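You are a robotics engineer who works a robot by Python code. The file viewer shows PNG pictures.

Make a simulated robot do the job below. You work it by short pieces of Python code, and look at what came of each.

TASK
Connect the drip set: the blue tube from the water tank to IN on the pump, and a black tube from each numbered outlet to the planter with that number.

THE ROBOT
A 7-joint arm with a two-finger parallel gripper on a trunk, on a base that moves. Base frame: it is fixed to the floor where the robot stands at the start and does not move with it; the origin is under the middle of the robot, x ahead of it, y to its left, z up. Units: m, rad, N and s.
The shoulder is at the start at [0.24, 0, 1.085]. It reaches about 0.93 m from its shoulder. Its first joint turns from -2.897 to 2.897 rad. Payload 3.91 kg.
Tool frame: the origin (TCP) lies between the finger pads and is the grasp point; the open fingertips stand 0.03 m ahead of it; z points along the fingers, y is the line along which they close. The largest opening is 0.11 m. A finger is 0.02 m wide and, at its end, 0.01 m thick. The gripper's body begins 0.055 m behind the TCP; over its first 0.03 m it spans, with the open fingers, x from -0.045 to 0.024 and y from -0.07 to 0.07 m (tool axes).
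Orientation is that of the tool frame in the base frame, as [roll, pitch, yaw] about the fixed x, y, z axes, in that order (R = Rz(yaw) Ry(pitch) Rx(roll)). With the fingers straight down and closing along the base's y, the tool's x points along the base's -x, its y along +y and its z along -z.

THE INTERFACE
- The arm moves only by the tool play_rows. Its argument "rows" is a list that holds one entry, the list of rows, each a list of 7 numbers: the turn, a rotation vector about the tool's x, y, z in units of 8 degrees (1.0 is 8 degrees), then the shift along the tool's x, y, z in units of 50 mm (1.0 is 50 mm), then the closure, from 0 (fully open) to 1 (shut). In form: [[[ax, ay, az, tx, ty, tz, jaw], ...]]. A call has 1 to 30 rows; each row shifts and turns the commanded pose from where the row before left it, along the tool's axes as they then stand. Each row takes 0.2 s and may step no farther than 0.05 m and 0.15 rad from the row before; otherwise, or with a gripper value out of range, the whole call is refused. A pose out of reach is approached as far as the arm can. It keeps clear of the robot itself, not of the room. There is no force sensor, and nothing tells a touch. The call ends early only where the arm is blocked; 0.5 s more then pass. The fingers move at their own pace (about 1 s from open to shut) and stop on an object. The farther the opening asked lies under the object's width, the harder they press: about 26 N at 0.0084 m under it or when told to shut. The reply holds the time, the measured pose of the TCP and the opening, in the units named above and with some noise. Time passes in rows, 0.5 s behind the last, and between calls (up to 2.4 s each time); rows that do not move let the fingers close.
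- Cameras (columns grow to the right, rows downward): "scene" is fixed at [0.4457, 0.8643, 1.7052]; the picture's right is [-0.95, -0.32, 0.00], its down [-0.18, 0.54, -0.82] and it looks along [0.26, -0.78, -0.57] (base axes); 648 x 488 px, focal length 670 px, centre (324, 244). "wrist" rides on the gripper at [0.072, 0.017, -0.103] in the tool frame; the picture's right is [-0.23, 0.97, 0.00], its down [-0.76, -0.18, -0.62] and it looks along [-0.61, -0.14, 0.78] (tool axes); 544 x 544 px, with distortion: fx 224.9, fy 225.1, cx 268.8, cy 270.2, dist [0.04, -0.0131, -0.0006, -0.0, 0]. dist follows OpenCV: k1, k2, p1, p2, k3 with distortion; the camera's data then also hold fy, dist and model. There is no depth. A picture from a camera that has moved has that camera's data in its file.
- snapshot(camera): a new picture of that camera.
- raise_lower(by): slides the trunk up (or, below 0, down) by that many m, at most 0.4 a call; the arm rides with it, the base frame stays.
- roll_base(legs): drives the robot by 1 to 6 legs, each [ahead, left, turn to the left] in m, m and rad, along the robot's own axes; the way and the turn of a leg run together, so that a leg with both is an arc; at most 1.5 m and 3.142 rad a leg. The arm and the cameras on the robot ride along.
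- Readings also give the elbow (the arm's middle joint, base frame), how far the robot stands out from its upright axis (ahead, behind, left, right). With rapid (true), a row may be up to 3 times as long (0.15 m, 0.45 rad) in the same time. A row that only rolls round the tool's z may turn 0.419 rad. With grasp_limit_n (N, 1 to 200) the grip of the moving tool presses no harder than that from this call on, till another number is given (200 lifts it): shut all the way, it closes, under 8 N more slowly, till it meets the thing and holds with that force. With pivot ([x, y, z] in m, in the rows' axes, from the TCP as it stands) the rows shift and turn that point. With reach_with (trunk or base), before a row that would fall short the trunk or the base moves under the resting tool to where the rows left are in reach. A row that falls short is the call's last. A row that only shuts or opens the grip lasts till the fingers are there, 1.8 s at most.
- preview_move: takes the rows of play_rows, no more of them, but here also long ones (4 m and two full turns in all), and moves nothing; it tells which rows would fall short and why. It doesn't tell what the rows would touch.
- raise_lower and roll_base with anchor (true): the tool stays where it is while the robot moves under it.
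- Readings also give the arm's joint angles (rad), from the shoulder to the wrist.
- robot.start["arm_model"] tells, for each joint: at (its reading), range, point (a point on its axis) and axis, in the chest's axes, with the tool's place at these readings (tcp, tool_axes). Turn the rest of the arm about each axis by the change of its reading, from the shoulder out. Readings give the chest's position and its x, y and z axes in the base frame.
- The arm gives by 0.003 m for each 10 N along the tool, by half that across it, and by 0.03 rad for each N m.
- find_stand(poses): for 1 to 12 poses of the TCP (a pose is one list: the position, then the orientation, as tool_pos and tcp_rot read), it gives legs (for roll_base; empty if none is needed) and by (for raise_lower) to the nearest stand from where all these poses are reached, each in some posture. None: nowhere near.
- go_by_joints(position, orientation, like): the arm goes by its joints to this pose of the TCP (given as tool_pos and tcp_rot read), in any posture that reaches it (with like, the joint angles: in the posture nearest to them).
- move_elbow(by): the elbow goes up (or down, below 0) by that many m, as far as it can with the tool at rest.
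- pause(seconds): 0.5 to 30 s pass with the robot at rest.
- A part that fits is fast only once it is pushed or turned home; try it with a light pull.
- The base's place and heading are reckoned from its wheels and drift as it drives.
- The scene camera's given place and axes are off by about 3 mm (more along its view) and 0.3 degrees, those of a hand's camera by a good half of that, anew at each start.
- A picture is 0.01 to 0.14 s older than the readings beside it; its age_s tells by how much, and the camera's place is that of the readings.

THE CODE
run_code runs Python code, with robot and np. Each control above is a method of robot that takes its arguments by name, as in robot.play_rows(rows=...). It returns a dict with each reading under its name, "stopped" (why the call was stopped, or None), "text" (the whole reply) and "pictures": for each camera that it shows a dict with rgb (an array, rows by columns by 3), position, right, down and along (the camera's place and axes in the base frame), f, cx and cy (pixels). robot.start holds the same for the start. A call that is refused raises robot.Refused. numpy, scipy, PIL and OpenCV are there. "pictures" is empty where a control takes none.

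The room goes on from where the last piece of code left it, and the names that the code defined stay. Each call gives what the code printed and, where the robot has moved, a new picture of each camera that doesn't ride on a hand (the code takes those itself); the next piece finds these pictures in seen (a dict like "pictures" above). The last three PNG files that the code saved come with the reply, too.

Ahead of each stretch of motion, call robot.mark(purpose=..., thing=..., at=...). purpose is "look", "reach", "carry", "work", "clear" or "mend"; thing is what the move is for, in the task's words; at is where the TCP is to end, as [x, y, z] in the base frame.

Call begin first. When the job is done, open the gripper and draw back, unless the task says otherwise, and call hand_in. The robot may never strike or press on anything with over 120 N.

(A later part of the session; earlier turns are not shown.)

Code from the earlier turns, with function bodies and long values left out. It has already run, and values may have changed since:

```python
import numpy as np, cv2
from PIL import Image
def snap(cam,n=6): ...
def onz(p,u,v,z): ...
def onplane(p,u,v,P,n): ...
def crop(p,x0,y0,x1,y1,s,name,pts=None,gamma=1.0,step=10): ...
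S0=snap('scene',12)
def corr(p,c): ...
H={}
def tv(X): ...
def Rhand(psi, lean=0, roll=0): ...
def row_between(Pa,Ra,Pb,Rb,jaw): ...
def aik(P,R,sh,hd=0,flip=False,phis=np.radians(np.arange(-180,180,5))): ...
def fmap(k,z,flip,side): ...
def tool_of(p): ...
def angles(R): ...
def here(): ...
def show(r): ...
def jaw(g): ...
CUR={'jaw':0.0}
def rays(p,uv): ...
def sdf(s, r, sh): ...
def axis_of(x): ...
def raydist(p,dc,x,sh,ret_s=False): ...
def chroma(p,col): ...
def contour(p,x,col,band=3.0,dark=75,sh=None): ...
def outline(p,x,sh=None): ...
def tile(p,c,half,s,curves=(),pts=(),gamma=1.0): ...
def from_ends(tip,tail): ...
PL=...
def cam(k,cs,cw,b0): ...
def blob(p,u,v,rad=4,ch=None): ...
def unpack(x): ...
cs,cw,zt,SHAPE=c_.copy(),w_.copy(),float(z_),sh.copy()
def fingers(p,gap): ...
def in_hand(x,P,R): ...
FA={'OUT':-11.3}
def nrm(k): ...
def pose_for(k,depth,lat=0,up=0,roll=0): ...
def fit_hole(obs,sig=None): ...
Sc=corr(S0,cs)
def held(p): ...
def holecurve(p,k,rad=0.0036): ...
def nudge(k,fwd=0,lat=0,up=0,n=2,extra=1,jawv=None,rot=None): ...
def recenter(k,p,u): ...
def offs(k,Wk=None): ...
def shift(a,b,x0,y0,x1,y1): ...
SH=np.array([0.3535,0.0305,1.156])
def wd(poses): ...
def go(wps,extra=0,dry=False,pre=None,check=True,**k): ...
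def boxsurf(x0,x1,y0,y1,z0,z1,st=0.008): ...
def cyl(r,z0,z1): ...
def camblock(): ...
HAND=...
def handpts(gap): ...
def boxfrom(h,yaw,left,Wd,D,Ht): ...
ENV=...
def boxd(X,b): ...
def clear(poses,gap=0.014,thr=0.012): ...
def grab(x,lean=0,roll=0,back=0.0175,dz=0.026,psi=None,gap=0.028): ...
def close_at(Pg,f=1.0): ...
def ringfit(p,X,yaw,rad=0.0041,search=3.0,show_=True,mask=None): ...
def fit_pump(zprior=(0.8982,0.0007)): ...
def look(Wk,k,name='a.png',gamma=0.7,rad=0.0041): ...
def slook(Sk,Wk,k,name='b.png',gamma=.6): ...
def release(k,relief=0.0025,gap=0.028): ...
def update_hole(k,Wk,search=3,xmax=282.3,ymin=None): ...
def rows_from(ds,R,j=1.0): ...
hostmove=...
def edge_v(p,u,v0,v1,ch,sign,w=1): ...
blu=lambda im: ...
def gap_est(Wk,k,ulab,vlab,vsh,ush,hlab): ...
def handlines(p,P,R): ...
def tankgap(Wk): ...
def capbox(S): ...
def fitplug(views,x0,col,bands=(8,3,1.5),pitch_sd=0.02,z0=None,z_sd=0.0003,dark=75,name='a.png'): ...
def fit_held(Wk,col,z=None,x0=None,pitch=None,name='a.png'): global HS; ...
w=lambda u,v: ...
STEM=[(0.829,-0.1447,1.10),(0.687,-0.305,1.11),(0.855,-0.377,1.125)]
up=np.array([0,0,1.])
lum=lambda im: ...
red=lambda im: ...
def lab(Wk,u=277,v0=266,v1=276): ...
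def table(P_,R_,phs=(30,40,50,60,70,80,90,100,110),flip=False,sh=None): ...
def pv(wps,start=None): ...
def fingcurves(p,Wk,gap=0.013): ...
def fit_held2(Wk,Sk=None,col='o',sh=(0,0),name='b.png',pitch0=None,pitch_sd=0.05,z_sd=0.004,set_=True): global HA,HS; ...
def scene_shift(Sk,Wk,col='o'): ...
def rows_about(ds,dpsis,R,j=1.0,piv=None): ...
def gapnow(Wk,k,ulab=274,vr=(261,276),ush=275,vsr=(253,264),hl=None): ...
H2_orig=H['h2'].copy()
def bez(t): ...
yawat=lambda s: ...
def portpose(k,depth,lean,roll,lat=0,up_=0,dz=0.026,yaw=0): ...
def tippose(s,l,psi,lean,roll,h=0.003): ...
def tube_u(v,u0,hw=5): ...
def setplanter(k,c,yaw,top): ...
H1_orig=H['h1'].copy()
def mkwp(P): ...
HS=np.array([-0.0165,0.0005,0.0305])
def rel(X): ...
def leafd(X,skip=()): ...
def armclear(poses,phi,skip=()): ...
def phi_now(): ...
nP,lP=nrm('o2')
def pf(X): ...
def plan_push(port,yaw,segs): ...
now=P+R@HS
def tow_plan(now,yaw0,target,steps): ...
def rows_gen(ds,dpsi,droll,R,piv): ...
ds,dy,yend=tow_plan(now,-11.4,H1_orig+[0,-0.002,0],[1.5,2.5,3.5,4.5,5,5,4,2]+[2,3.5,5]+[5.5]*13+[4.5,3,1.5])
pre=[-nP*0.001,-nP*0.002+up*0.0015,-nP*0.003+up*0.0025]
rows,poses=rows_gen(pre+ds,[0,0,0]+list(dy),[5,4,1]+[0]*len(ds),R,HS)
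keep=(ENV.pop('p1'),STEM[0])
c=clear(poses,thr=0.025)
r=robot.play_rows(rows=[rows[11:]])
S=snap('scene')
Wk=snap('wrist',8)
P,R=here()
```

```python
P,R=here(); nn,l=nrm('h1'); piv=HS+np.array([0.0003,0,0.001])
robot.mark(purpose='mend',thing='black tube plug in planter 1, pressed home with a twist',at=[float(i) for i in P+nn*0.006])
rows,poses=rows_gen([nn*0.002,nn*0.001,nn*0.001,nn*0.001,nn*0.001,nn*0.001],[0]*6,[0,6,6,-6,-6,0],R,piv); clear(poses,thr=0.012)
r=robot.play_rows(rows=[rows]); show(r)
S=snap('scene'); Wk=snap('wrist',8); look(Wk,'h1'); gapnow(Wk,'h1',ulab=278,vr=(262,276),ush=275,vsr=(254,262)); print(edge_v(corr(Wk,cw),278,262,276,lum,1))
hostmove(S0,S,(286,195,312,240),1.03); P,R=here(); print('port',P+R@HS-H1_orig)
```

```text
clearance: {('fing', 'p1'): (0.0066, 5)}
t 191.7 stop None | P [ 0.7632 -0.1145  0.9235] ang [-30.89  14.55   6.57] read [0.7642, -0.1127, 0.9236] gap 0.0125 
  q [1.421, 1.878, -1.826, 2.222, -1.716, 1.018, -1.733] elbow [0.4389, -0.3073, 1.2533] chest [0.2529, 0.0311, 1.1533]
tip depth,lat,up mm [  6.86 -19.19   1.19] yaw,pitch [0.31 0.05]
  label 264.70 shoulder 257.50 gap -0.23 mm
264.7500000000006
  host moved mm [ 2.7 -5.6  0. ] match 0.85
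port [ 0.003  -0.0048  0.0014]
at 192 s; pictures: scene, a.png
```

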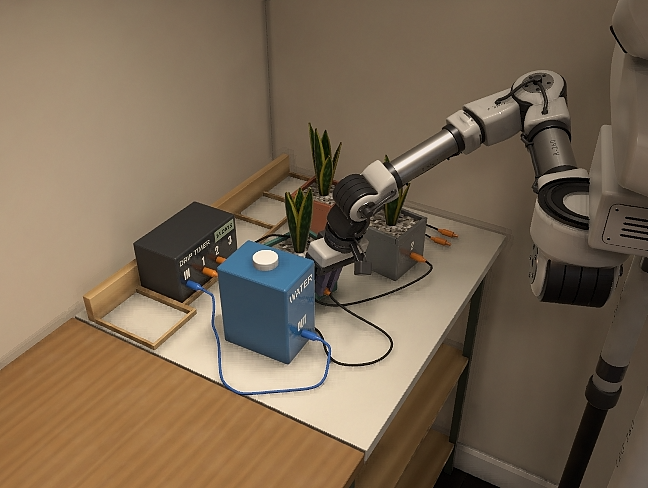

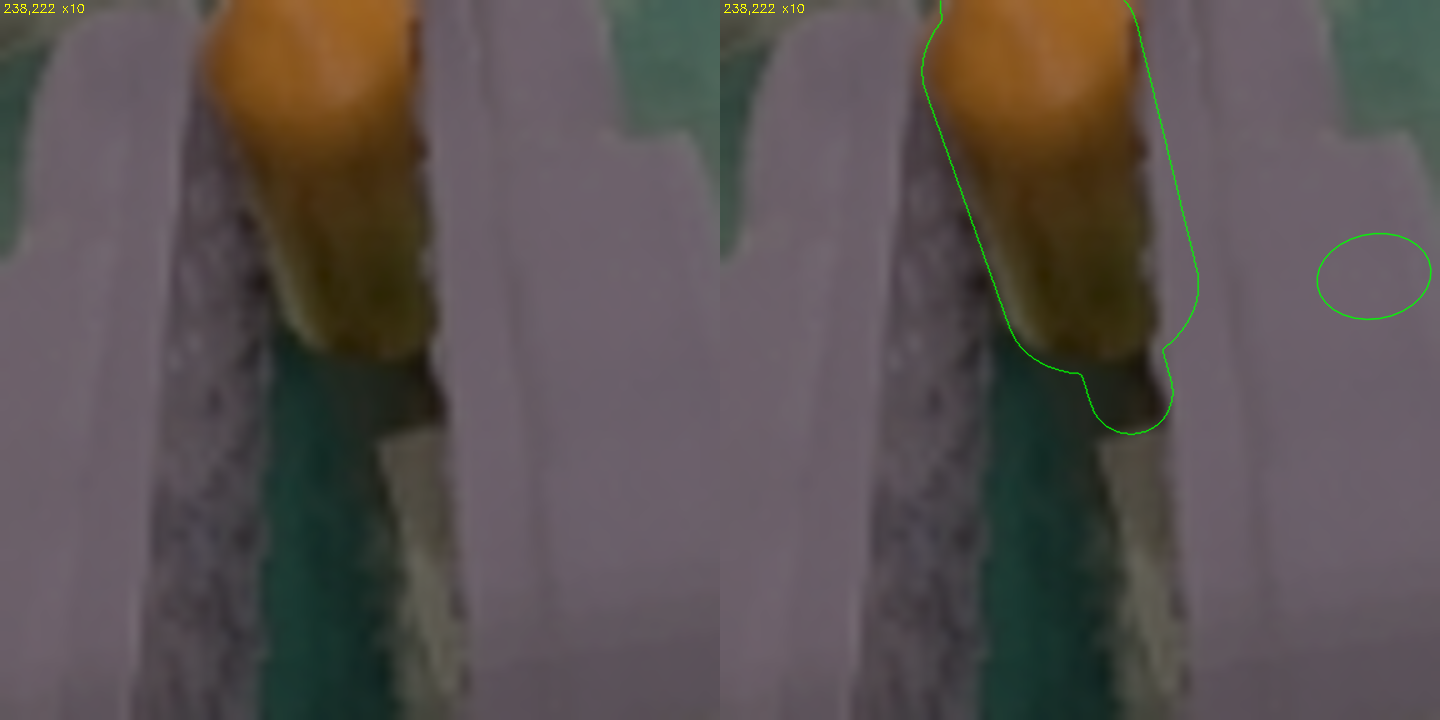

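```python
setplanter(1,(0.8325,-0.1505),-31,1.116)
setplanter(2,(0.6868,-0.3034),-20.2,1.125); H['h2']=H2_orig.copy()
print(ENV['p3'],H['h3'],FA['h3'])
def q7s(P_,R_,phs=(45,55,65,75,85)):
    Q,m,c,E,ph=aik(P_,R_,SH,0,False,np.radians(phs)); return np.round(Q[:,6]%(2*np.pi),2),np.round(Q[:,0],2),np.round(Q[:,1],2),np.round(Q[:,2],2)
for lean,roll in [(0,0),(5,0),(5,10),(5,18),(5,25),(0,18),(0,25),(10,18),(10,25),(5,-18),(10,-25),(5,-30)]:
    ps=[portpose('h3',d_,lean,roll) for d_ in (-0.008,0.0133)]
    print(lean,roll,wd(ps),'q7',q7s(*ps[0])[0],q7s(*ps[1])[0],'arm',armclear(ps[:1],50),armclear(ps[:1],70)); clear(ps,thr=0.012)
print(q7s(*portpose('h3',0,5,18)))
```

```text
[ 0.814  -0.308  -0.2007  0.111   0.111   0.105 ] [ 0.8029 -0.3654  0.8974] -11.5
0 0 [0.566, 0.584] q7 [3.2  3.27 3.32 3.35 3.36] [3.18 3.25 3.29 3.32 3.33] arm [-0.009] [-0.018]
  clearance: {('cam', 'leaf2'): (-0.0264, 0), ('wrist', 'leaf2'): (0.0091, 0), ('wrist', 'leaf3'): (-0.0127, 1), ('box', 'leaf3'): (0.0026, 1), ('neck', 'leaf3'): (0.0011, 1), ('fing', 'p3'): (0.0042, 1)}
5 0 [0.549, 0.567] q7 [3.23 3.3  3.34 3.37 3.38] [3.21 3.28 3.32 3.35 3.36] arm [-0.017] [-0.023]
  clearance: {('body', 'p2'): (0.0119, 0), ('cam', 'leaf2'): (-0.0254, 1), ('neck', 'leaf2'): (0.0094, 0), ('wrist', 'leaf2'): (-0.0069, 0), ('wrist', 'leaf3'): (0.0035, 1), ('fing', 'p3'): (0.0069, 1)}
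5 10 [0.572, 0.589] q7 [3.   3.1  3.17 3.22 3.25] [2.99 3.08 3.15 3.2  3.23] arm [0.004] [0.003]
  clearance: {('cam', 'leaf2'): (-0.0025, 1), ('body', 'p3'): (0.0082, 1), ('wrist', 'leaf3'): (0.0091, 1), ('fing', 'p3'): (0.0069, 1)}
5 18 [0.591, 0.608] q7 [2.85 2.95 3.03 3.1  3.14] [2.84 2.94 3.02 3.08 3.12] arm [0.024] [0.026]
  clearance: {('body', 'p3'): (0.0035, 1), ('box', 'p3'): (0.0106, 1), ('fing', 'p3'): (0.0069, 1)}
5 25 [0.609, 0.625] q7 [2.73 2.84 2.93 3.   3.05] [2.73 2.83 2.91 2.98 3.04] arm [0.04] [0.045]
  clearance: {('box', 'p3'): (0.0049, 1), ('body', 'p3'): (0.0019, 1), ('fing', 'p3'): (0.0069, 1)}
0 18 [0.607, 0.624] q7 [2.85 2.95 3.02 3.08 3.13] [2.85 2.93 3.   3.06 3.1 ] arm [0.023] [0.023]
  clearance: {('box', 'p3'): (0.0089, 0), ('body', 'p3'): (0.002, 1), ('box', 'leaf3'): (0.0096, 1), ('wrist', 'leaf3'): (0.008, 1), ('fing', 'p3'): (0.0042, 1)}
0 25 [0.624, 0.641] q7 [2.75 2.84 2.92 2.99 3.04] [2.74 2.83 2.9  2.97 3.02] arm [0.036] [0.04]
  clearance: {('box', 'p3'): (0.0032, 1), ('body', 'p3'): (0.0002, 1), ('fing', 'p3'): (0.0042, 1)}
10 18 [0.576, 0.592] q7 [2.83 2.95 3.04 3.11 3.16] [2.83 2.94 3.03 3.1  3.14] arm [0.024] [0.027]
  clearance: {('body', 'p2'): (0.0058, 0), ('fing', 'p2'): (0.0116, 0), ('body', 'p3'): (0.0089, 1), ('fing', 'p3'): (0.0067, 1)}
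10 25 [0.593, 0.609] q7 [2.71 2.83 2.93 3.01 3.07] [2.71 2.82 2.92 2.99 3.05] arm [0.043] [0.048]
  clearance: {('body', 'p2'): (0.0058, 0), ('body', 'p3'): (0.0082, 1), ('box', 'p3'): (0.0071, 1), ('fing', 'p3'): (0.0067, 1)}
5 -18 [0.515, 0.534] q7 [3.64 3.65 3.64 3.62 3.58] [3.61 3.62 3.61 3.59 3.56] arm [-0.028] [-0.037]
  clearance: {('body', 'p2'): (-0.0059, 0), ('cam', 'leaf2'): (-0.0173, 0), ('neck', 'leaf2'): (0.0026, 0), ('wrist', 'leaf2'): (-0.0124, 0), ('fing', 'p2'): (0.0092, 0), ('body', 'p3'): (0.0026, 1), ('box', 'p3'): (0.0106, 1), ('fing', 'p3'): (0.0069, 1)}
10 -25 [0.487, 0.506] q7 [3.84 3.81 3.77 3.72 3.66] [3.8  3.78 3.75 3.7  3.64] arm [-0.029] [-0.041]
  clearance: {('body', 'p2'): (-0.0122, 0), ('cam', 'leaf2'): (-0.0044, 0), ('neck', 'leaf2'): (-0.0026, 0), ('wrist', 'leaf2'): (-0.0173, 0), ('fing', 'p2'): (0.0013, 0), ('body', 'p3'): (0.0077, 1), ('box', 'p3'): (0.0071, 1), ('fing', 'p3'): (0.0067, 1)}
5 -30 [0.499, 0.518] q7 [3.86 3.83 3.79 3.74 3.68] [3.82 3.8  3.76 3.72 3.66] arm [-0.018] [-0.034]
  clearance: {('body', 'p2'): (-0.0065, 0), ('box', 'p3'): (0.0005, 1), ('cam', 'leaf2'): (0.0077, 0), ('wrist', 'leaf2'): (0.0067, 0), ('fing', 'p2'): (0.0071, 0), ('body', 'p3'): (0.0004, 1), ('wrist', 'leaf1'): (0.0059, 1), ('fing', 'p3'): (0.0069, 1)}
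(array([2.84, 2.94, 3.03, 3.09, 3.14]), array([1.39, 1.46, 1.51, 1.54, 1.56]), array([1.98, 1.89, 1.79, 1.69, 1.58]), array([-2.26, -2.1 , -1.96, -1.82, -1.68]))
at 192 s; pictures: none, as the robot has not moved
```

```python
p=corr(Wk,cw); P,R=tool_of(Wk)
for xs in (0.020,0.024):
    print(xs,[np.round(R.T@(onplane(p,u,v,P+R@[xs,0,0],R[:,0])-P),4) for u,v in [(100,331),(457,275),(57,390),(519,334),(215,310),(323,294)]])
Sx=corr(S,cs)
xc1=fitplug([Sx],PL['c1'],'o',bands=(4,1.5),dark=0,name=None); xc2=fitplug([Sx],PL['c2'],'o',bands=(4,1.5),dark=0,name=None)
CURpsi=CUR['psi']; CUR['psi']=165
for lean,roll in [(8,0),(8,-3),(8,3)]:
    Pg,Ag=grab(xc1,lean,roll,back=0.0178,dz=0.0262); R_=Rhand(*Ag); Q,m,c,E,ph=aik(Pg,R_,SH,0,False,np.radians([50,65,80])); print(lean,roll,Pg,wd([(Pg,R_)]),np.round(Q,2),np.round(E,3),armclear([(Pg,R_)],65)); clear([(Pg,R_)],gap=0.028,thr=0.03)
Pg,Ag=grab(xc2,0,0,back=0.0178,dz=0.0262); R_=Rhand(*Ag); Q,m,c,E,ph=aik(Pg,R_,SH,0,False,np.radians([50,65,80])); print(Pg,wd([(Pg,R_)]),np.round(Q,2),np.round(E,3)); clear([(Pg,R_)],gap=0.028,thr=0.03)
CUR['psi']=CURpsi
crop(Sc,280,110,480,290,6,'a.png',gamma=.7)
```

```text
0.02 [array([ 0.02  , -0.056 , -0.0533]), array([ 0.02  ,  0.0575, -0.0532]), array([ 0.02  , -0.0563, -0.0729]), array([ 0.02  ,  0.0577, -0.0726]), array([ 0.02  , -0.0141, -0.0522]), array([ 0.02  ,  0.0211, -0.0526])]
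0.024 [array([ 0.024 , -0.0504, -0.0572]), array([ 0.024 ,  0.0542, -0.0571]), array([ 0.024 , -0.0506, -0.0752]), array([ 0.024 ,  0.0545, -0.0749]), array([ 0.024 , -0.0118, -0.0561]), array([ 0.024 ,  0.0208, -0.0565])]
  plug [ 0.5805 -0.4051  0.8659] [165.8   0.1] bias 0.31 cost 1.5 [51]
  plug [ 0.5711 -0.4435  0.8659] [166.2   0. ] bias 0.24 cost 0.8 [52]
8 0 [ 0.6013 -0.4104  0.8918] [0.529] [[ 1.7   1.98 -2.16  1.7  -1.16  1.12 -0.01]
 [ 1.79  1.81 -1.96  1.7  -1.35  1.31  0.06]
 [ 1.85  1.62 -1.77  1.7  -1.53  1.5   0.08]] [[ 0.34  -0.308  1.283]
 [ 0.307 -0.321  1.229]
 [ 0.287 -0.325  1.168]] [0.05]
  clearance: {('body', 'p2'): (0.0172, 0)}
8 -3 [ 0.6009 -0.4117  0.8918] [0.538] [[ 1.7   1.98 -2.17  1.66 -1.09  1.13 -0.07]
 [ 1.79  1.81 -1.96  1.66 -1.3   1.31  0.  ]
 [ 1.85  1.62 -1.77  1.66 -1.48  1.5   0.04]] [[ 0.339 -0.309  1.28 ]
 [ 0.307 -0.321  1.227]
 [ 0.287 -0.325  1.167]] [0.062]
  clearance: {('body', 'p2'): (0.0216, 0)}
8 3 [ 0.6016 -0.4091  0.8918] [0.521] [[ 1.7   1.99 -2.16  1.73 -1.22  1.12  0.06]
 [ 1.79  1.82 -1.95  1.73 -1.41  1.31  0.11]
 [ 1.85  1.63 -1.77  1.73 -1.58  1.51  0.13]] [[ 0.341 -0.307  1.285]
 [ 0.308 -0.32   1.231]
 [ 0.287 -0.325  1.168]] [0.038]
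  clearance: {('body', 'p2'): (0.012, 0), ('wrist', 'leaf2'): (0.0276, 0)}
[ 0.5884 -0.4478  0.8921] [0.536] [[ 1.78  1.98 -2.16  1.67 -1.14  0.99 -0.13]
 [ 1.88  1.81 -1.95  1.67 -1.35  1.18 -0.06]
 [ 1.93  1.62 -1.77  1.67 -1.54  1.37 -0.03]] [[ 0.311 -0.306  1.282]
 [ 0.278 -0.316  1.229]
 [ 0.258 -0.318  1.168]]
  clearance: {('body', 'wall'): (0.0089, 0), ('cam', 'wall'): (0.0232, 0), ('neck', 'wall'): (0.0272, 0), ('wrist', 'wall'): (0.0123, 0)}
at 192 s; pictures: a.png
```

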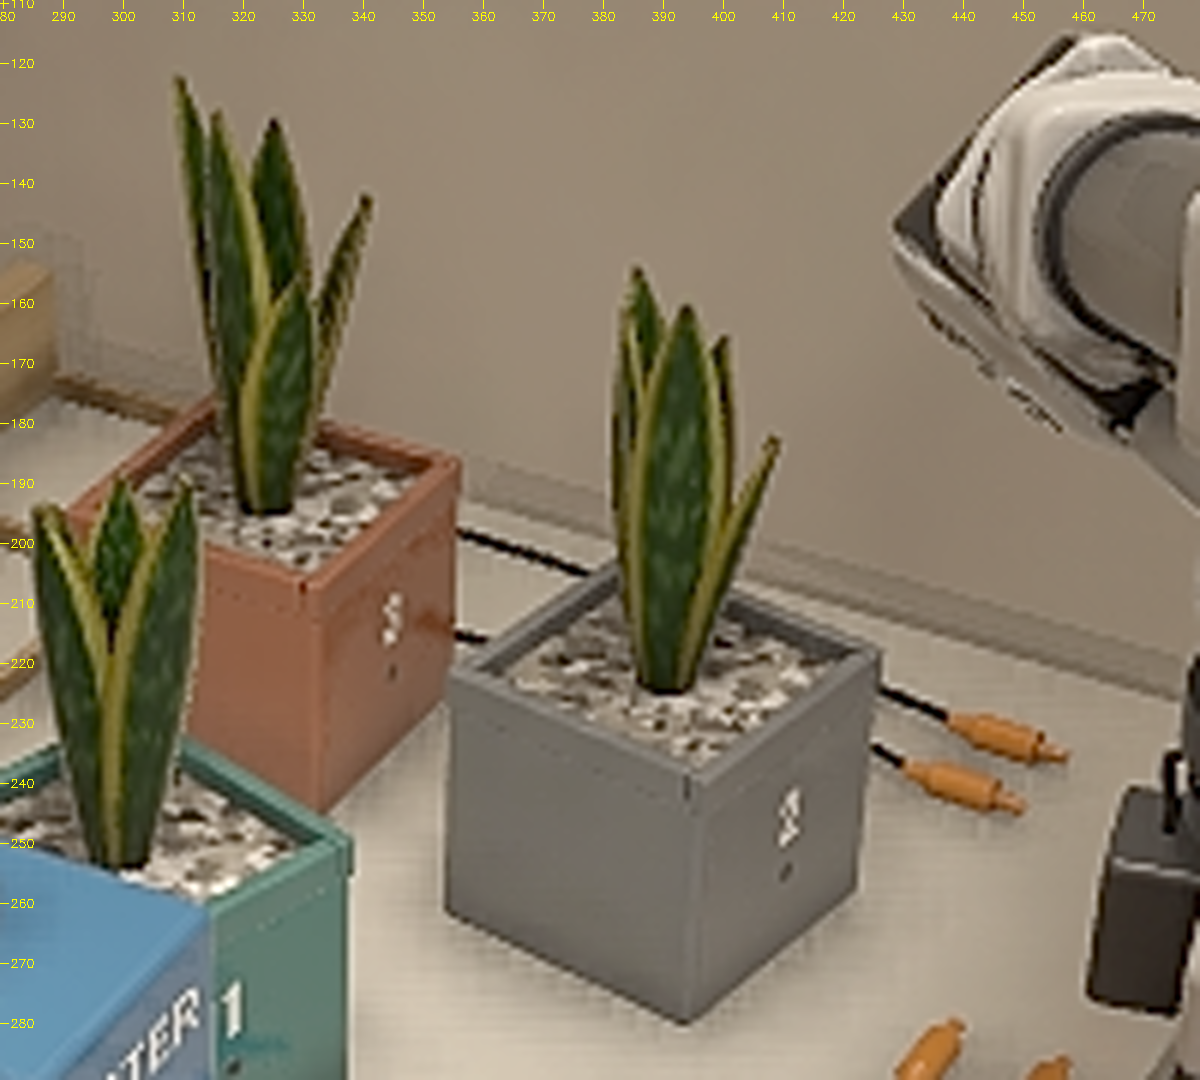

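```python
for nm,uv,st in [('p3 front',(340.5,142),(0.856,-0.376)),('p3 top',(309.5,122),(0.856,-0.376)),('p2 front',(408.5,182),(0.687,-0.304)),('p2 top',(385.5,154),(0.687,-0.304)),('p2 near',(393.5,160),(0.687,-0.304))]:
    print(nm,[(z,list(np.round(onz(Sc,*uv,z)[:2]-st,3).astype(float))) for z in (1.06,1.08,1.10,1.12,1.14)])
HAND['body']=boxsurf(-.0235,.0235,-.056,.056,-.095,-.055)
CURpsi=CUR['psi']; CUR['psi']=-194; Pg,Ag=grab(xc1,8,-1,back=0.0178,dz=0.0262); CUR['psi']=CURpsi
P,R=here(); jo=jaw(0.028)
def mkwp(P,R): return [(P-R[:,2]*0.03-nrm('h1')[0]*0.002,(-31,14.5,6.5),jo),([0.715,-0.14,1.03],(-48,12,4),jo),([0.645,-0.215,1.105],(-95,10,-3),jo),([0.60,-0.32,1.10],(-150,9,-5),jo),([0.592,-0.395,1.02],(-186,8,-3),jo),(Pg+[0,0,0.03],Ag,jo)]
rows,poses=go(mkwp(P,R),dry=True,v=0.04,w=0.145); c=clear(poses,gap=0.028,thr=0.025); print(armclear(poses,65))
```

```text
p3 front [(1.06, [np.float64(-0.018), np.float64(-0.053)]), (1.08, [np.float64(-0.03), np.float64(-0.013)]), (1.1, [np.float64(-0.042), np.float64(0.026)]), (1.12, [np.float64(-0.055), np.float64(0.066)]), (1.14, [np.float64(-0.067), np.float64(0.106)])]
p3 top [(1.06, [np.float64(0.082), np.float64(-0.131)]), (1.08, [np.float64(0.067), np.float64(-0.089)]), (1.1, [np.float64(0.052), np.float64(-0.046)]), (1.12, [np.float64(0.036), np.float64(-0.004)]), (1.14, [np.float64(0.021), np.float64(0.038)])]
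p2 front [(1.06, [np.float64(-0.031), np.float64(0.003)]), (1.08, [np.float64(-0.038), np.float64(0.039)]), (1.1, [np.float64(-0.044), np.float64(0.074)]), (1.12, [np.float64(-0.051), np.float64(0.11)]), (1.14, [np.float64(-0.057), np.float64(0.146)])]
p2 top [(1.06, [np.float64(0.042), np.float64(-0.101)]), (1.08, [np.float64(0.034), np.float64(-0.062)]), (1.1, [np.float64(0.025), np.float64(-0.023)]), (1.12, [np.float64(0.016), np.float64(0.016)]), (1.14, [np.float64(0.007), np.float64(0.055)])]
p2 near [(1.06, [np.float64(0.02), np.float64(-0.08)]), (1.08, [np.float64(0.011), np.float64(-0.042)]), (1.1, [np.float64(0.003), np.float64(-0.003)]), (1.12, [np.float64(-0.005), np.float64(0.035)]), (1.14, [np.float64(-0.013), np.float64(0.074)])]
26 rows every row is in reach [0.378, 0.371, 0.363, 0.362, 0.363, 0.366, 0.371, 0.378, 0.387, 0.395, 0.403, 0.411, 0.42, 0.43, 0.441, 0.453, 0.466, 0.479, 0.491, 0.5, 0.51, 0.517, 0.522, 0.526, 0.529, 0.53]
  clearance: {('body', 'tank'): (0.0193, 0), ('fing', 'p1'): (0.0077, 0), ('fing', 'leaf2'): (0.0083, 14), ('body', 'leaf2'): (0.0226, 15), ('body', 'p2'): (0.0196, 25)}
[0.058 0.068 0.088 0.111 0.13  0.148 0.158 0.164 0.166 0.164 0.159 0.152
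 0.146 0.142 0.139 0.137 0.136 0.134 0.128 0.118 0.106 0.091 0.071 0.059
 0.054 0.054]
at 192 s; pictures: scene
```

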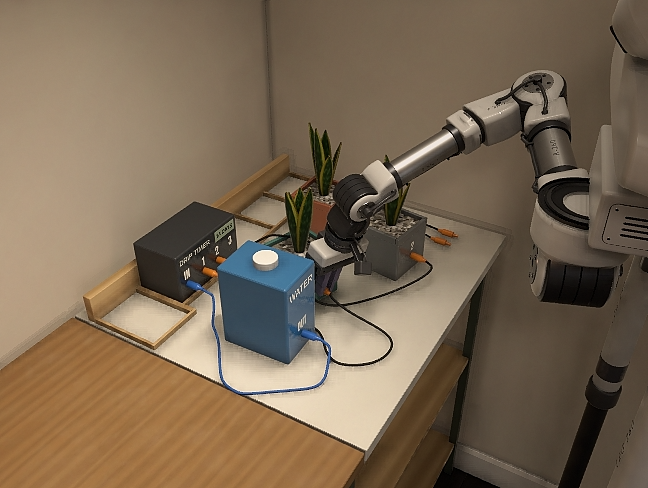

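```python
def mkwp(P,R): return [(P-R[:,2]*0.03-nrm('h1')[0]*0.002,(-31,14.5,6.5),jo),([0.71,-0.135,1.03],(-48,12,4),jo),([0.628,-0.205,1.11],(-95,10,-5),jo),([0.578,-0.318,1.10],(-150,9,-8),jo),([0.588,-0.398,1.02],(-186,8,-4),jo),(Pg+[0,0,0.03],Ag,jo)]
rows,poses=go(mkwp(P,R),dry=True,v=0.04,w=0.145); c=clear(poses,gap=0.028,thr=0.025)
if 'every row' in robot.preview_move(rows=[rows])['text'] and all(v[0]>0.015 or v[1]<3 for v in c.values()):
    robot.mark(purpose='clear',thing='black tube plug in planter 1',at=[float(i) for i in P-R[:,2]*0.03])
    release('h1',relief=-0.002)
    robot.mark(purpose='reach',thing='black tube plug for planter 3',at=[float(i) for i in Pg])
    go(mkwp(*here()),v=0.04,w=0.145)
    S=snap('scene'); Wk=snap('wrist'); Sx=corr(S,cs); S_1done=S
    crop(Sx,150,110,510,410,3,'b.png',gamma=.8)
    Image.fromarray(Wk['rgb']).resize((1088,1088),Image.LANCZOS).save('c.png')
    xw=fitplug([corr(Wk,cw)],xc1,'o',dark=0)
```

```text
26 rows every row is in reach [0.378, 0.371, 0.361, 0.357, 0.356, 0.357, 0.361, 0.368, 0.376, 0.384, 0.392, 0.4, 0.409, 0.419, 0.431, 0.445, 0.46, 0.476, 0.489, 0.502, 0.512, 0.521, 0.524, 0.527, 0.529, 0.53]
  clearance: {('body', 'tank'): (0.0193, 0), ('fing', 'p1'): (0.0076, 0), ('body', 'leaf2'): (0.0226, 15), ('body', 'p2'): (0.0196, 25)}
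t 192.7 stop None | P [ 0.7659 -0.1154  0.9217] ang [-30.97  14.58   6.63] read [0.7674, -0.115, 0.9225] gap 0.0277 
  q [1.421, 1.874, -1.831, 2.218, -1.721, 1.016, -1.737] elbow [0.4405, -0.305, 1.2502] chest [0.254, 0.0303, 1.1526]
t 198.4 stop None | P [ 0.6013 -0.4077  0.9239] ang [165.44   8.39  -0.84] read [0.6, -0.4074, 0.9233] gap 0.0277 
  q [1.845, 1.744, -1.801, 1.703, -1.398, 1.468, 0.07] elbow [0.2919, -0.3222, 1.2094] chest [0.2532, 0.0302, 1.1565]
  n 26 err mm [0.0926 3.1645 2.1049] deg [-0.0568  0.4151 -0.3195]
  plug [ 0.5771 -0.3997  0.8659] [165.7  -0.6] bias 0.28 cost 4.9 [142]
at 198 s; pictures: scene, b.png, c.png, a.png
```

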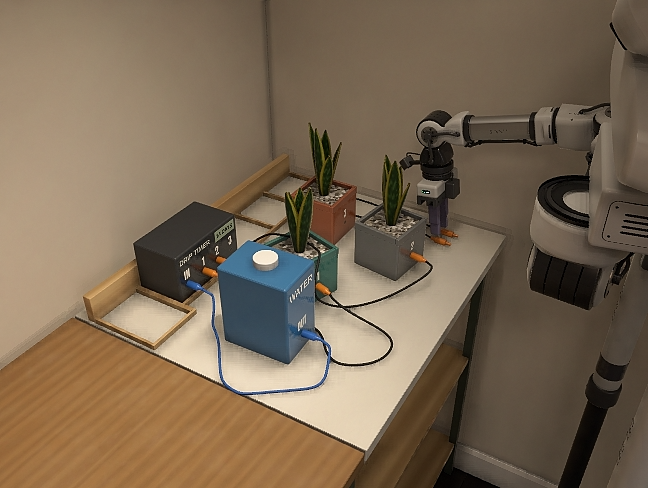

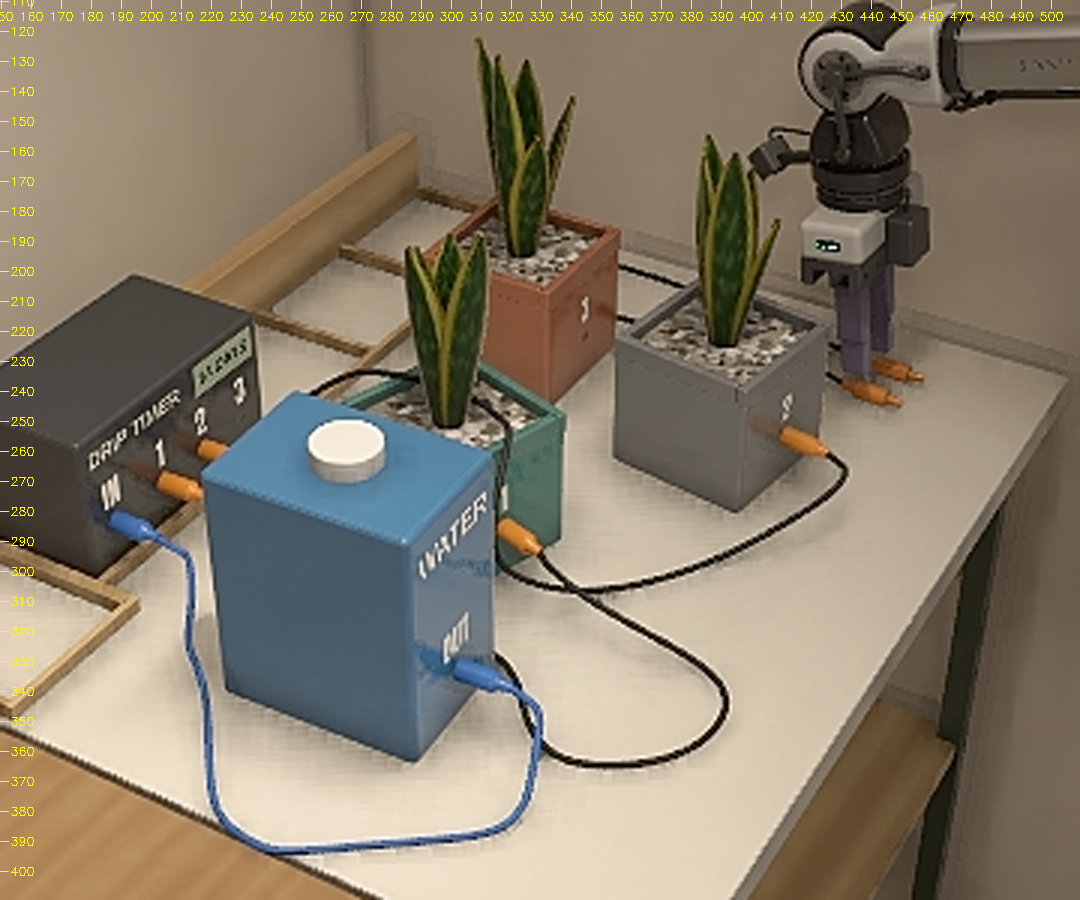

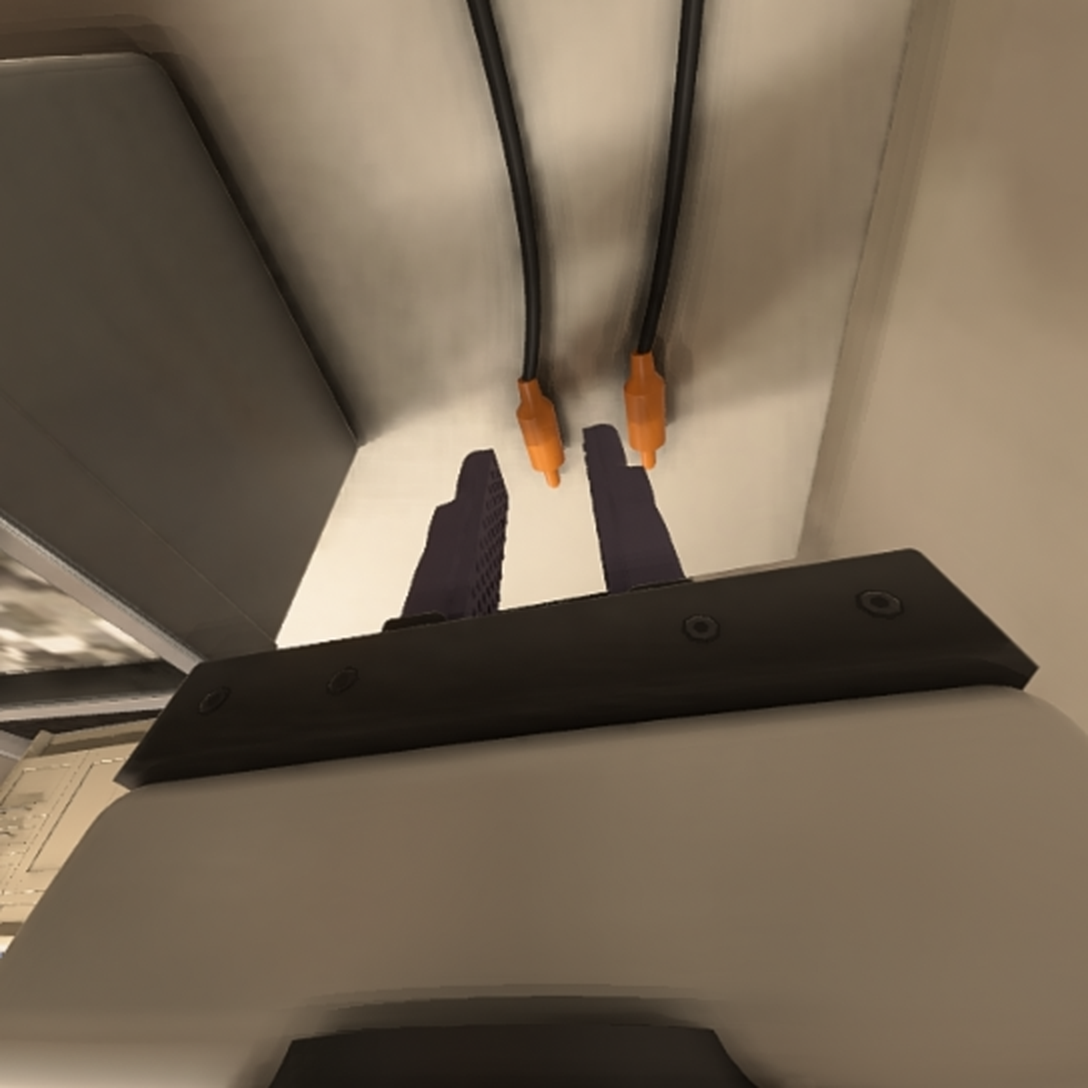

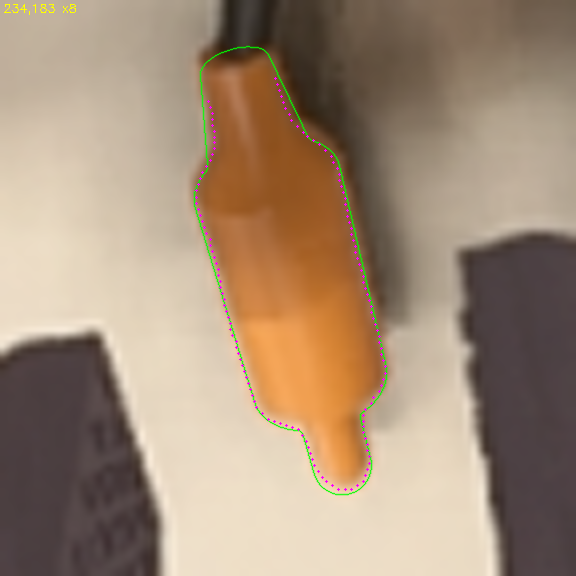

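```python
p=corr(Wk,cw); W_c1=Wk
for nm,uvs in [('table edge',[(457,2),(430,125),(399,275)]),('wall line',[(476,2),(446,130),(404,274)]),('p2 right',[(84,36),(130,128),(179,223)]),('p2 back',[(10,31),(70,27)])]:
    X=np.array([onz(p,*uv,zt) for uv in uvs]); print(nm,np.round(X[:,:2],4).tolist(),'wall d',np.round(X[:,0]*.2+X[:,1]*.98+.385,4))
xc2w=fitplug([p],xc2+[-0.003,0.005,0,0,0],'o',dark=0,name=None)
Pg,Ag=grab(xw,8,-1,back=0.0178,dz=0.0263); clear([(Pg,Rhand(*Ag))],gap=0.028,thr=0.02)
go([(Pg,Ag,jo)],v=0.017)
Wk=snap('wrist',4); x2=fitplug([corr(Wk,cw)],xw,'o',dark=0,name='c.png')
x3=fitplug([p,corr(Wk,cw)],x2,'o',dark=0,name=None,z_sd=0.01)
Pg2,_=grab(x2,8,-1,back=0.0178,dz=0.0263); P,R=here(); print('correction',(Pg2-P)*1000)
if np.linalg.norm(Pg2-P)<0.005:
    close_at(Pg2,0.7)
    S=snap('scene'); Wk=snap('wrist'); P,R=tool_of(Wk); HS,HA=in_hand(x2,P,R); print(HS,HA)
    HA=R.T@np.array([np.cos(x2[3]),np.sin(x2[3]),0]); HA[1]=0; HA/=np.linalg.norm(HA); HS[1]=0.0005
    fit_held(Wk,'o')
```

```text
table edge [[0.6456, -0.5249], [0.5977, -0.5141], [0.461, -0.4867]] wall d [-0.0002  0.0007  0.0002]
wall line [[0.6418, -0.5325], [0.5902, -0.5226], [0.4603, -0.4914]] wall d [-0.0085 -0.0091 -0.0045]
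p2 right [[0.7144, -0.3692], [0.6791, -0.3559], [0.6159, -0.3331]] wall d [0.1661 0.172  0.1818]
p2 back [[0.7318, -0.3405], [0.7193, -0.3663]] wall d [0.1977 0.1698]
  plug [ 0.5676 -0.4382  0.8659] [165.8  -0.6] bias 0.16 cost 2.9 [152]
  clearance: {('body', 'p2'): (0.0131, 0)}
t 199.8 stop None | P [ 0.598  -0.4067  0.891 ] ang [166.04   8.11  -1.05] read [0.5971, -0.4064, 0.8904] gap 0.0277 
  q [1.847, 1.702, -1.847, 1.707, -1.445, 1.421, 0.066] elbow [0.2891, -0.3269, 1.1907] chest [0.2532, 0.0302, 1.1565]
  n 5 err mm [ 0.217  -1.1788 -1.0512] deg [0.0762 0.0896 0.3599]
  plug [ 0.5777 -0.4002  0.8658] [167.2  -1. ] bias 0.46 cost 7.5 [63]
  plug [ 0.5744 -0.3987  0.8617] [166.3  -0.6] bias 0.07 cost 11.8 [139, 110]
correction [0.547  1.2362 1.1496]
t 200.7 stop None | P [ 0.5972 -0.4057  0.8933] ang [166.05   8.04  -1.15] read [0.5971, -0.406, 0.8924] gap 0.0126 
  q [1.848, 1.703, -1.845, 1.712, -1.443, 1.421, 0.068] elbow [0.2879, -0.3236, 1.1952] chest [0.2532, 0.0302, 1.1564]
  err [-1.3127 -0.3128  1.0883]
[-0.0162 -0.0001  0.03  ] [-0.9873  0.0202  0.1576]
  HS [-0.018   0.0001  0.0303] bias 0.64 39
at 201 s; pictures: scene, c.png, a.png
```

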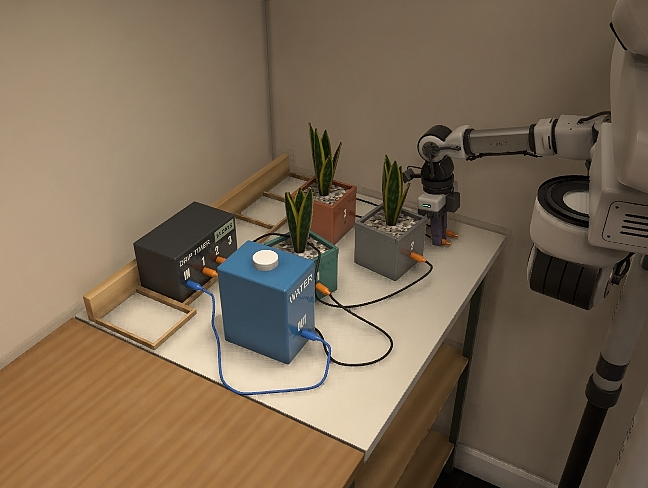

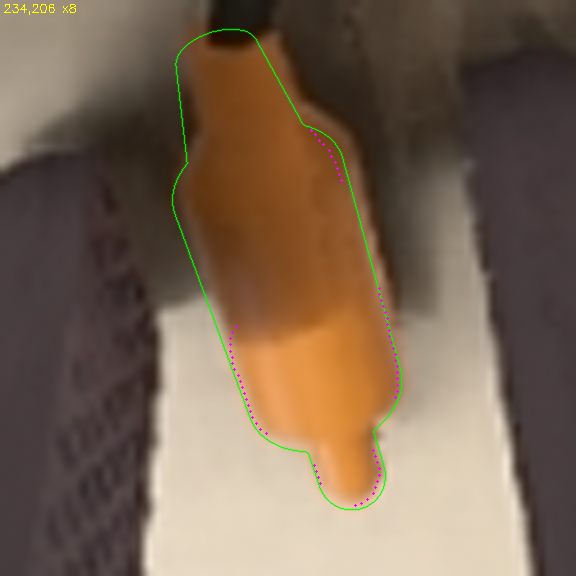

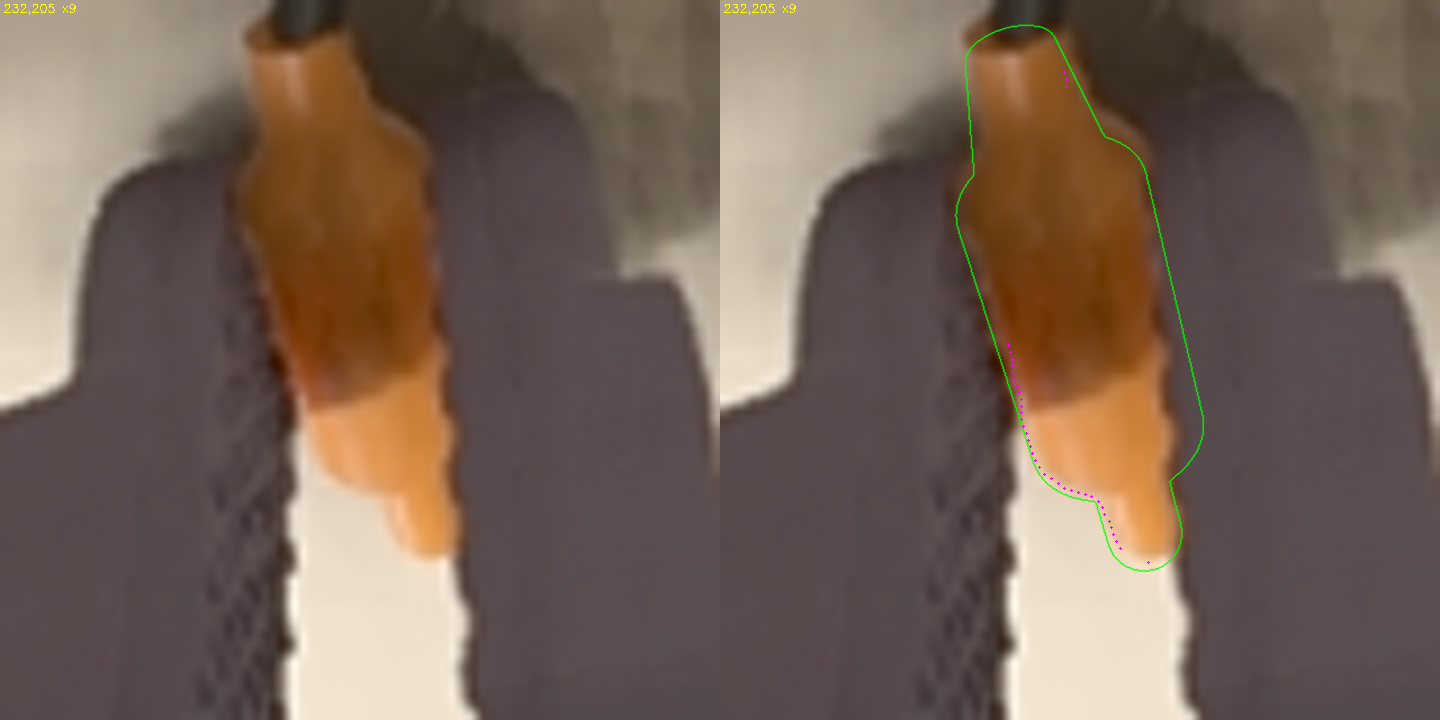

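```python
HS=np.array([-0.0168,0.0004,0.0293]); HA=np.array([-np.cos(np.radians(8)),0,np.sin(np.radians(8))])
def sw(s,w,z): return np.array([0.98*s+0.2*(w-0.385),-0.2*s+0.98*(w-0.385),z])/[1.0004,1.0004,1]
def tosw(X): return np.round([0.98*X[0]-0.2*X[1],0.2*X[0]+0.98*X[1]+0.385,X[2]],4)
P,R=here(); print(tosw(P),tosw(H['h3']),CUR['psi'])
Pe,Ae=pose_for('h3',-0.008,lat=0.0,up=0.001,roll=21); Ae=Ae-[360,0,0]; print(tosw(Pe),Ae)
W=[((0.668,0.111,0.93),(-200,6,0)),((0.68,0.127,1.0),(-245,2,0)),((0.72,0.133,1.03),(-295,2,3)),((0.775,0.13,1.02),(-340,5,10)),((0.812,0.135,0.975),(-366,8,17))]
wp=[(sw(*a),b,1) for a,b in W]
wp2=[(sw(0.818,0.145,0.935),(-371.5,8,19),1),(Pe,Ae,1)]
rows,poses=go(wp+wp2,dry=True,v=0.03,w=0.147); c=clear(poses,thr=0.02); print(armclear(poses,55))
print([q7s(*ps,(50,60,70))[0].tolist() for ps in poses[-8:]])
print(pv([(a,b) for a,b,_ in wp+wp2]))
```

```text
[0.6664 0.1068 0.8933] [0.8599 0.1875 0.8974] -194.31547158823508
[0.8182 0.1775 0.9232] [-371.5    8.    21. ]
27 rows every row is in reach [0.524, 0.519, 0.513, 0.509, 0.505, 0.503, 0.502, 0.503, 0.506, 0.51, 0.515, 0.521, 0.528, 0.535, 0.544, 0.554, 0.566, 0.577, 0.588, 0.596, 0.602, 0.606, 0.61, 0.608, 0.602, 0.594, 0.591]
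  clearance: {('body', 'p2'): (0.0107, 26), ('body', 'leaf2'): (0.0128, 17), ('box', 'leaf2'): (0.0132, 14), ('wrist', 'wall'): (0.0119, 22), ('fing', 'p2'): (0.0129, 21), ('box', 'p3'): (0.0142, 26)}
[0.051 0.049 0.049 0.053 0.058 0.062 0.066 0.07  0.074 0.077 0.08  0.083
 0.085 0.086 0.086 0.088 0.092 0.094 0.096 0.096 0.093 0.086 0.076 0.062
 0.048 0.038 0.034]
[[2.4, 2.48, 2.54], [2.51, 2.59, 2.66], [2.62, 2.7, 2.77], [2.72, 2.81, 2.88], [2.79, 2.88, 2.96], [2.81, 2.91, 2.99], [2.83, 2.93, 3.01], [2.84, 2.94, 3.02]]
every row is in reach
at 201 s; pictures: scene
```

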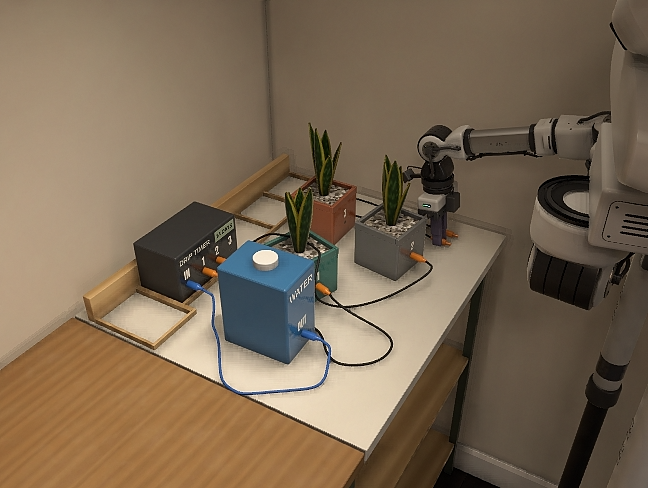

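```python
W=[((0.668,0.111,0.93),(-200,6,0)),((0.68,0.126,1.0),(-245,1,0)),((0.72,0.124,1.03),(-295,1,2)),((0.777,0.121,1.02),(-340,5,8)),((0.812,0.133,0.975),(-367,8,15))]
wp=[(sw(*a),b,1) for a,b in W]
rows,poses=go(wp,dry=True,v=0.03,w=0.147); c=clear(poses,thr=0.022)
robot.mark(purpose='carry',thing='black tube to planter 3',at=[float(i) for i in Pe])
if all(v[0]>0.011 for v in c.values()):
    S_pre=snap('scene')
    go(wp,v=0.03,w=0.147)
    S=snap('scene'); Wk=snap('wrist'); Sx=corr(S,cs); W_3a=Wk; print(tosw(here()[0]),phi_now())
    crop(Sx,270,80,510,290,5,'b.png',gamma=.7)
    Image.fromarray((255*(Wk['rgb']/255.)**0.7).astype(np.uint8)).resize((1088,1088),Image.LANCZOS).save('c.png'); hostmove(S_pre,S,(378,195,412,260),0.95)
```

```text
25 rows every row is in reach [0.524, 0.519, 0.513, 0.508, 0.504, 0.501, 0.5, 0.5, 0.503, 0.507, 0.513, 0.519, 0.527, 0.534, 0.542, 0.553, 0.564, 0.576, 0.586, 0.593, 0.599, 0.603, 0.605, 0.605, 0.605]
  clearance: {('body', 'p2'): (0.0121, 1), ('body', 'leaf2'): (0.0187, 8), ('cam', 'wall'): (0.0208, 12), ('box', 'leaf2'): (0.022, 14), ('wrist', 'wall'): (0.018, 24), ('fing', 'p2'): (0.0173, 22)}
t 206.2 stop None | P [ 0.7453 -0.411   0.9736] ang [-7.1   8.27 14.44] read [0.7464, -0.4091, 0.9753] gap 0.0126 
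  q [1.583, 1.841, -1.876, 1.365, -0.946, 1.251, 2.904] elbow [0.3832, -0.3202, 1.2437] chest [0.2531, 0.0303, 1.1563]
  n 25 err mm [ 0.2103 -1.8248 -1.4314] deg [-0.5848 -0.1863 -0.1712]
[0.8126 0.1313 0.9736] 66.0
  host moved mm [ 0. -0.  0.] match 0.96
at 206 s; pictures: scene, b.png, c.png
```

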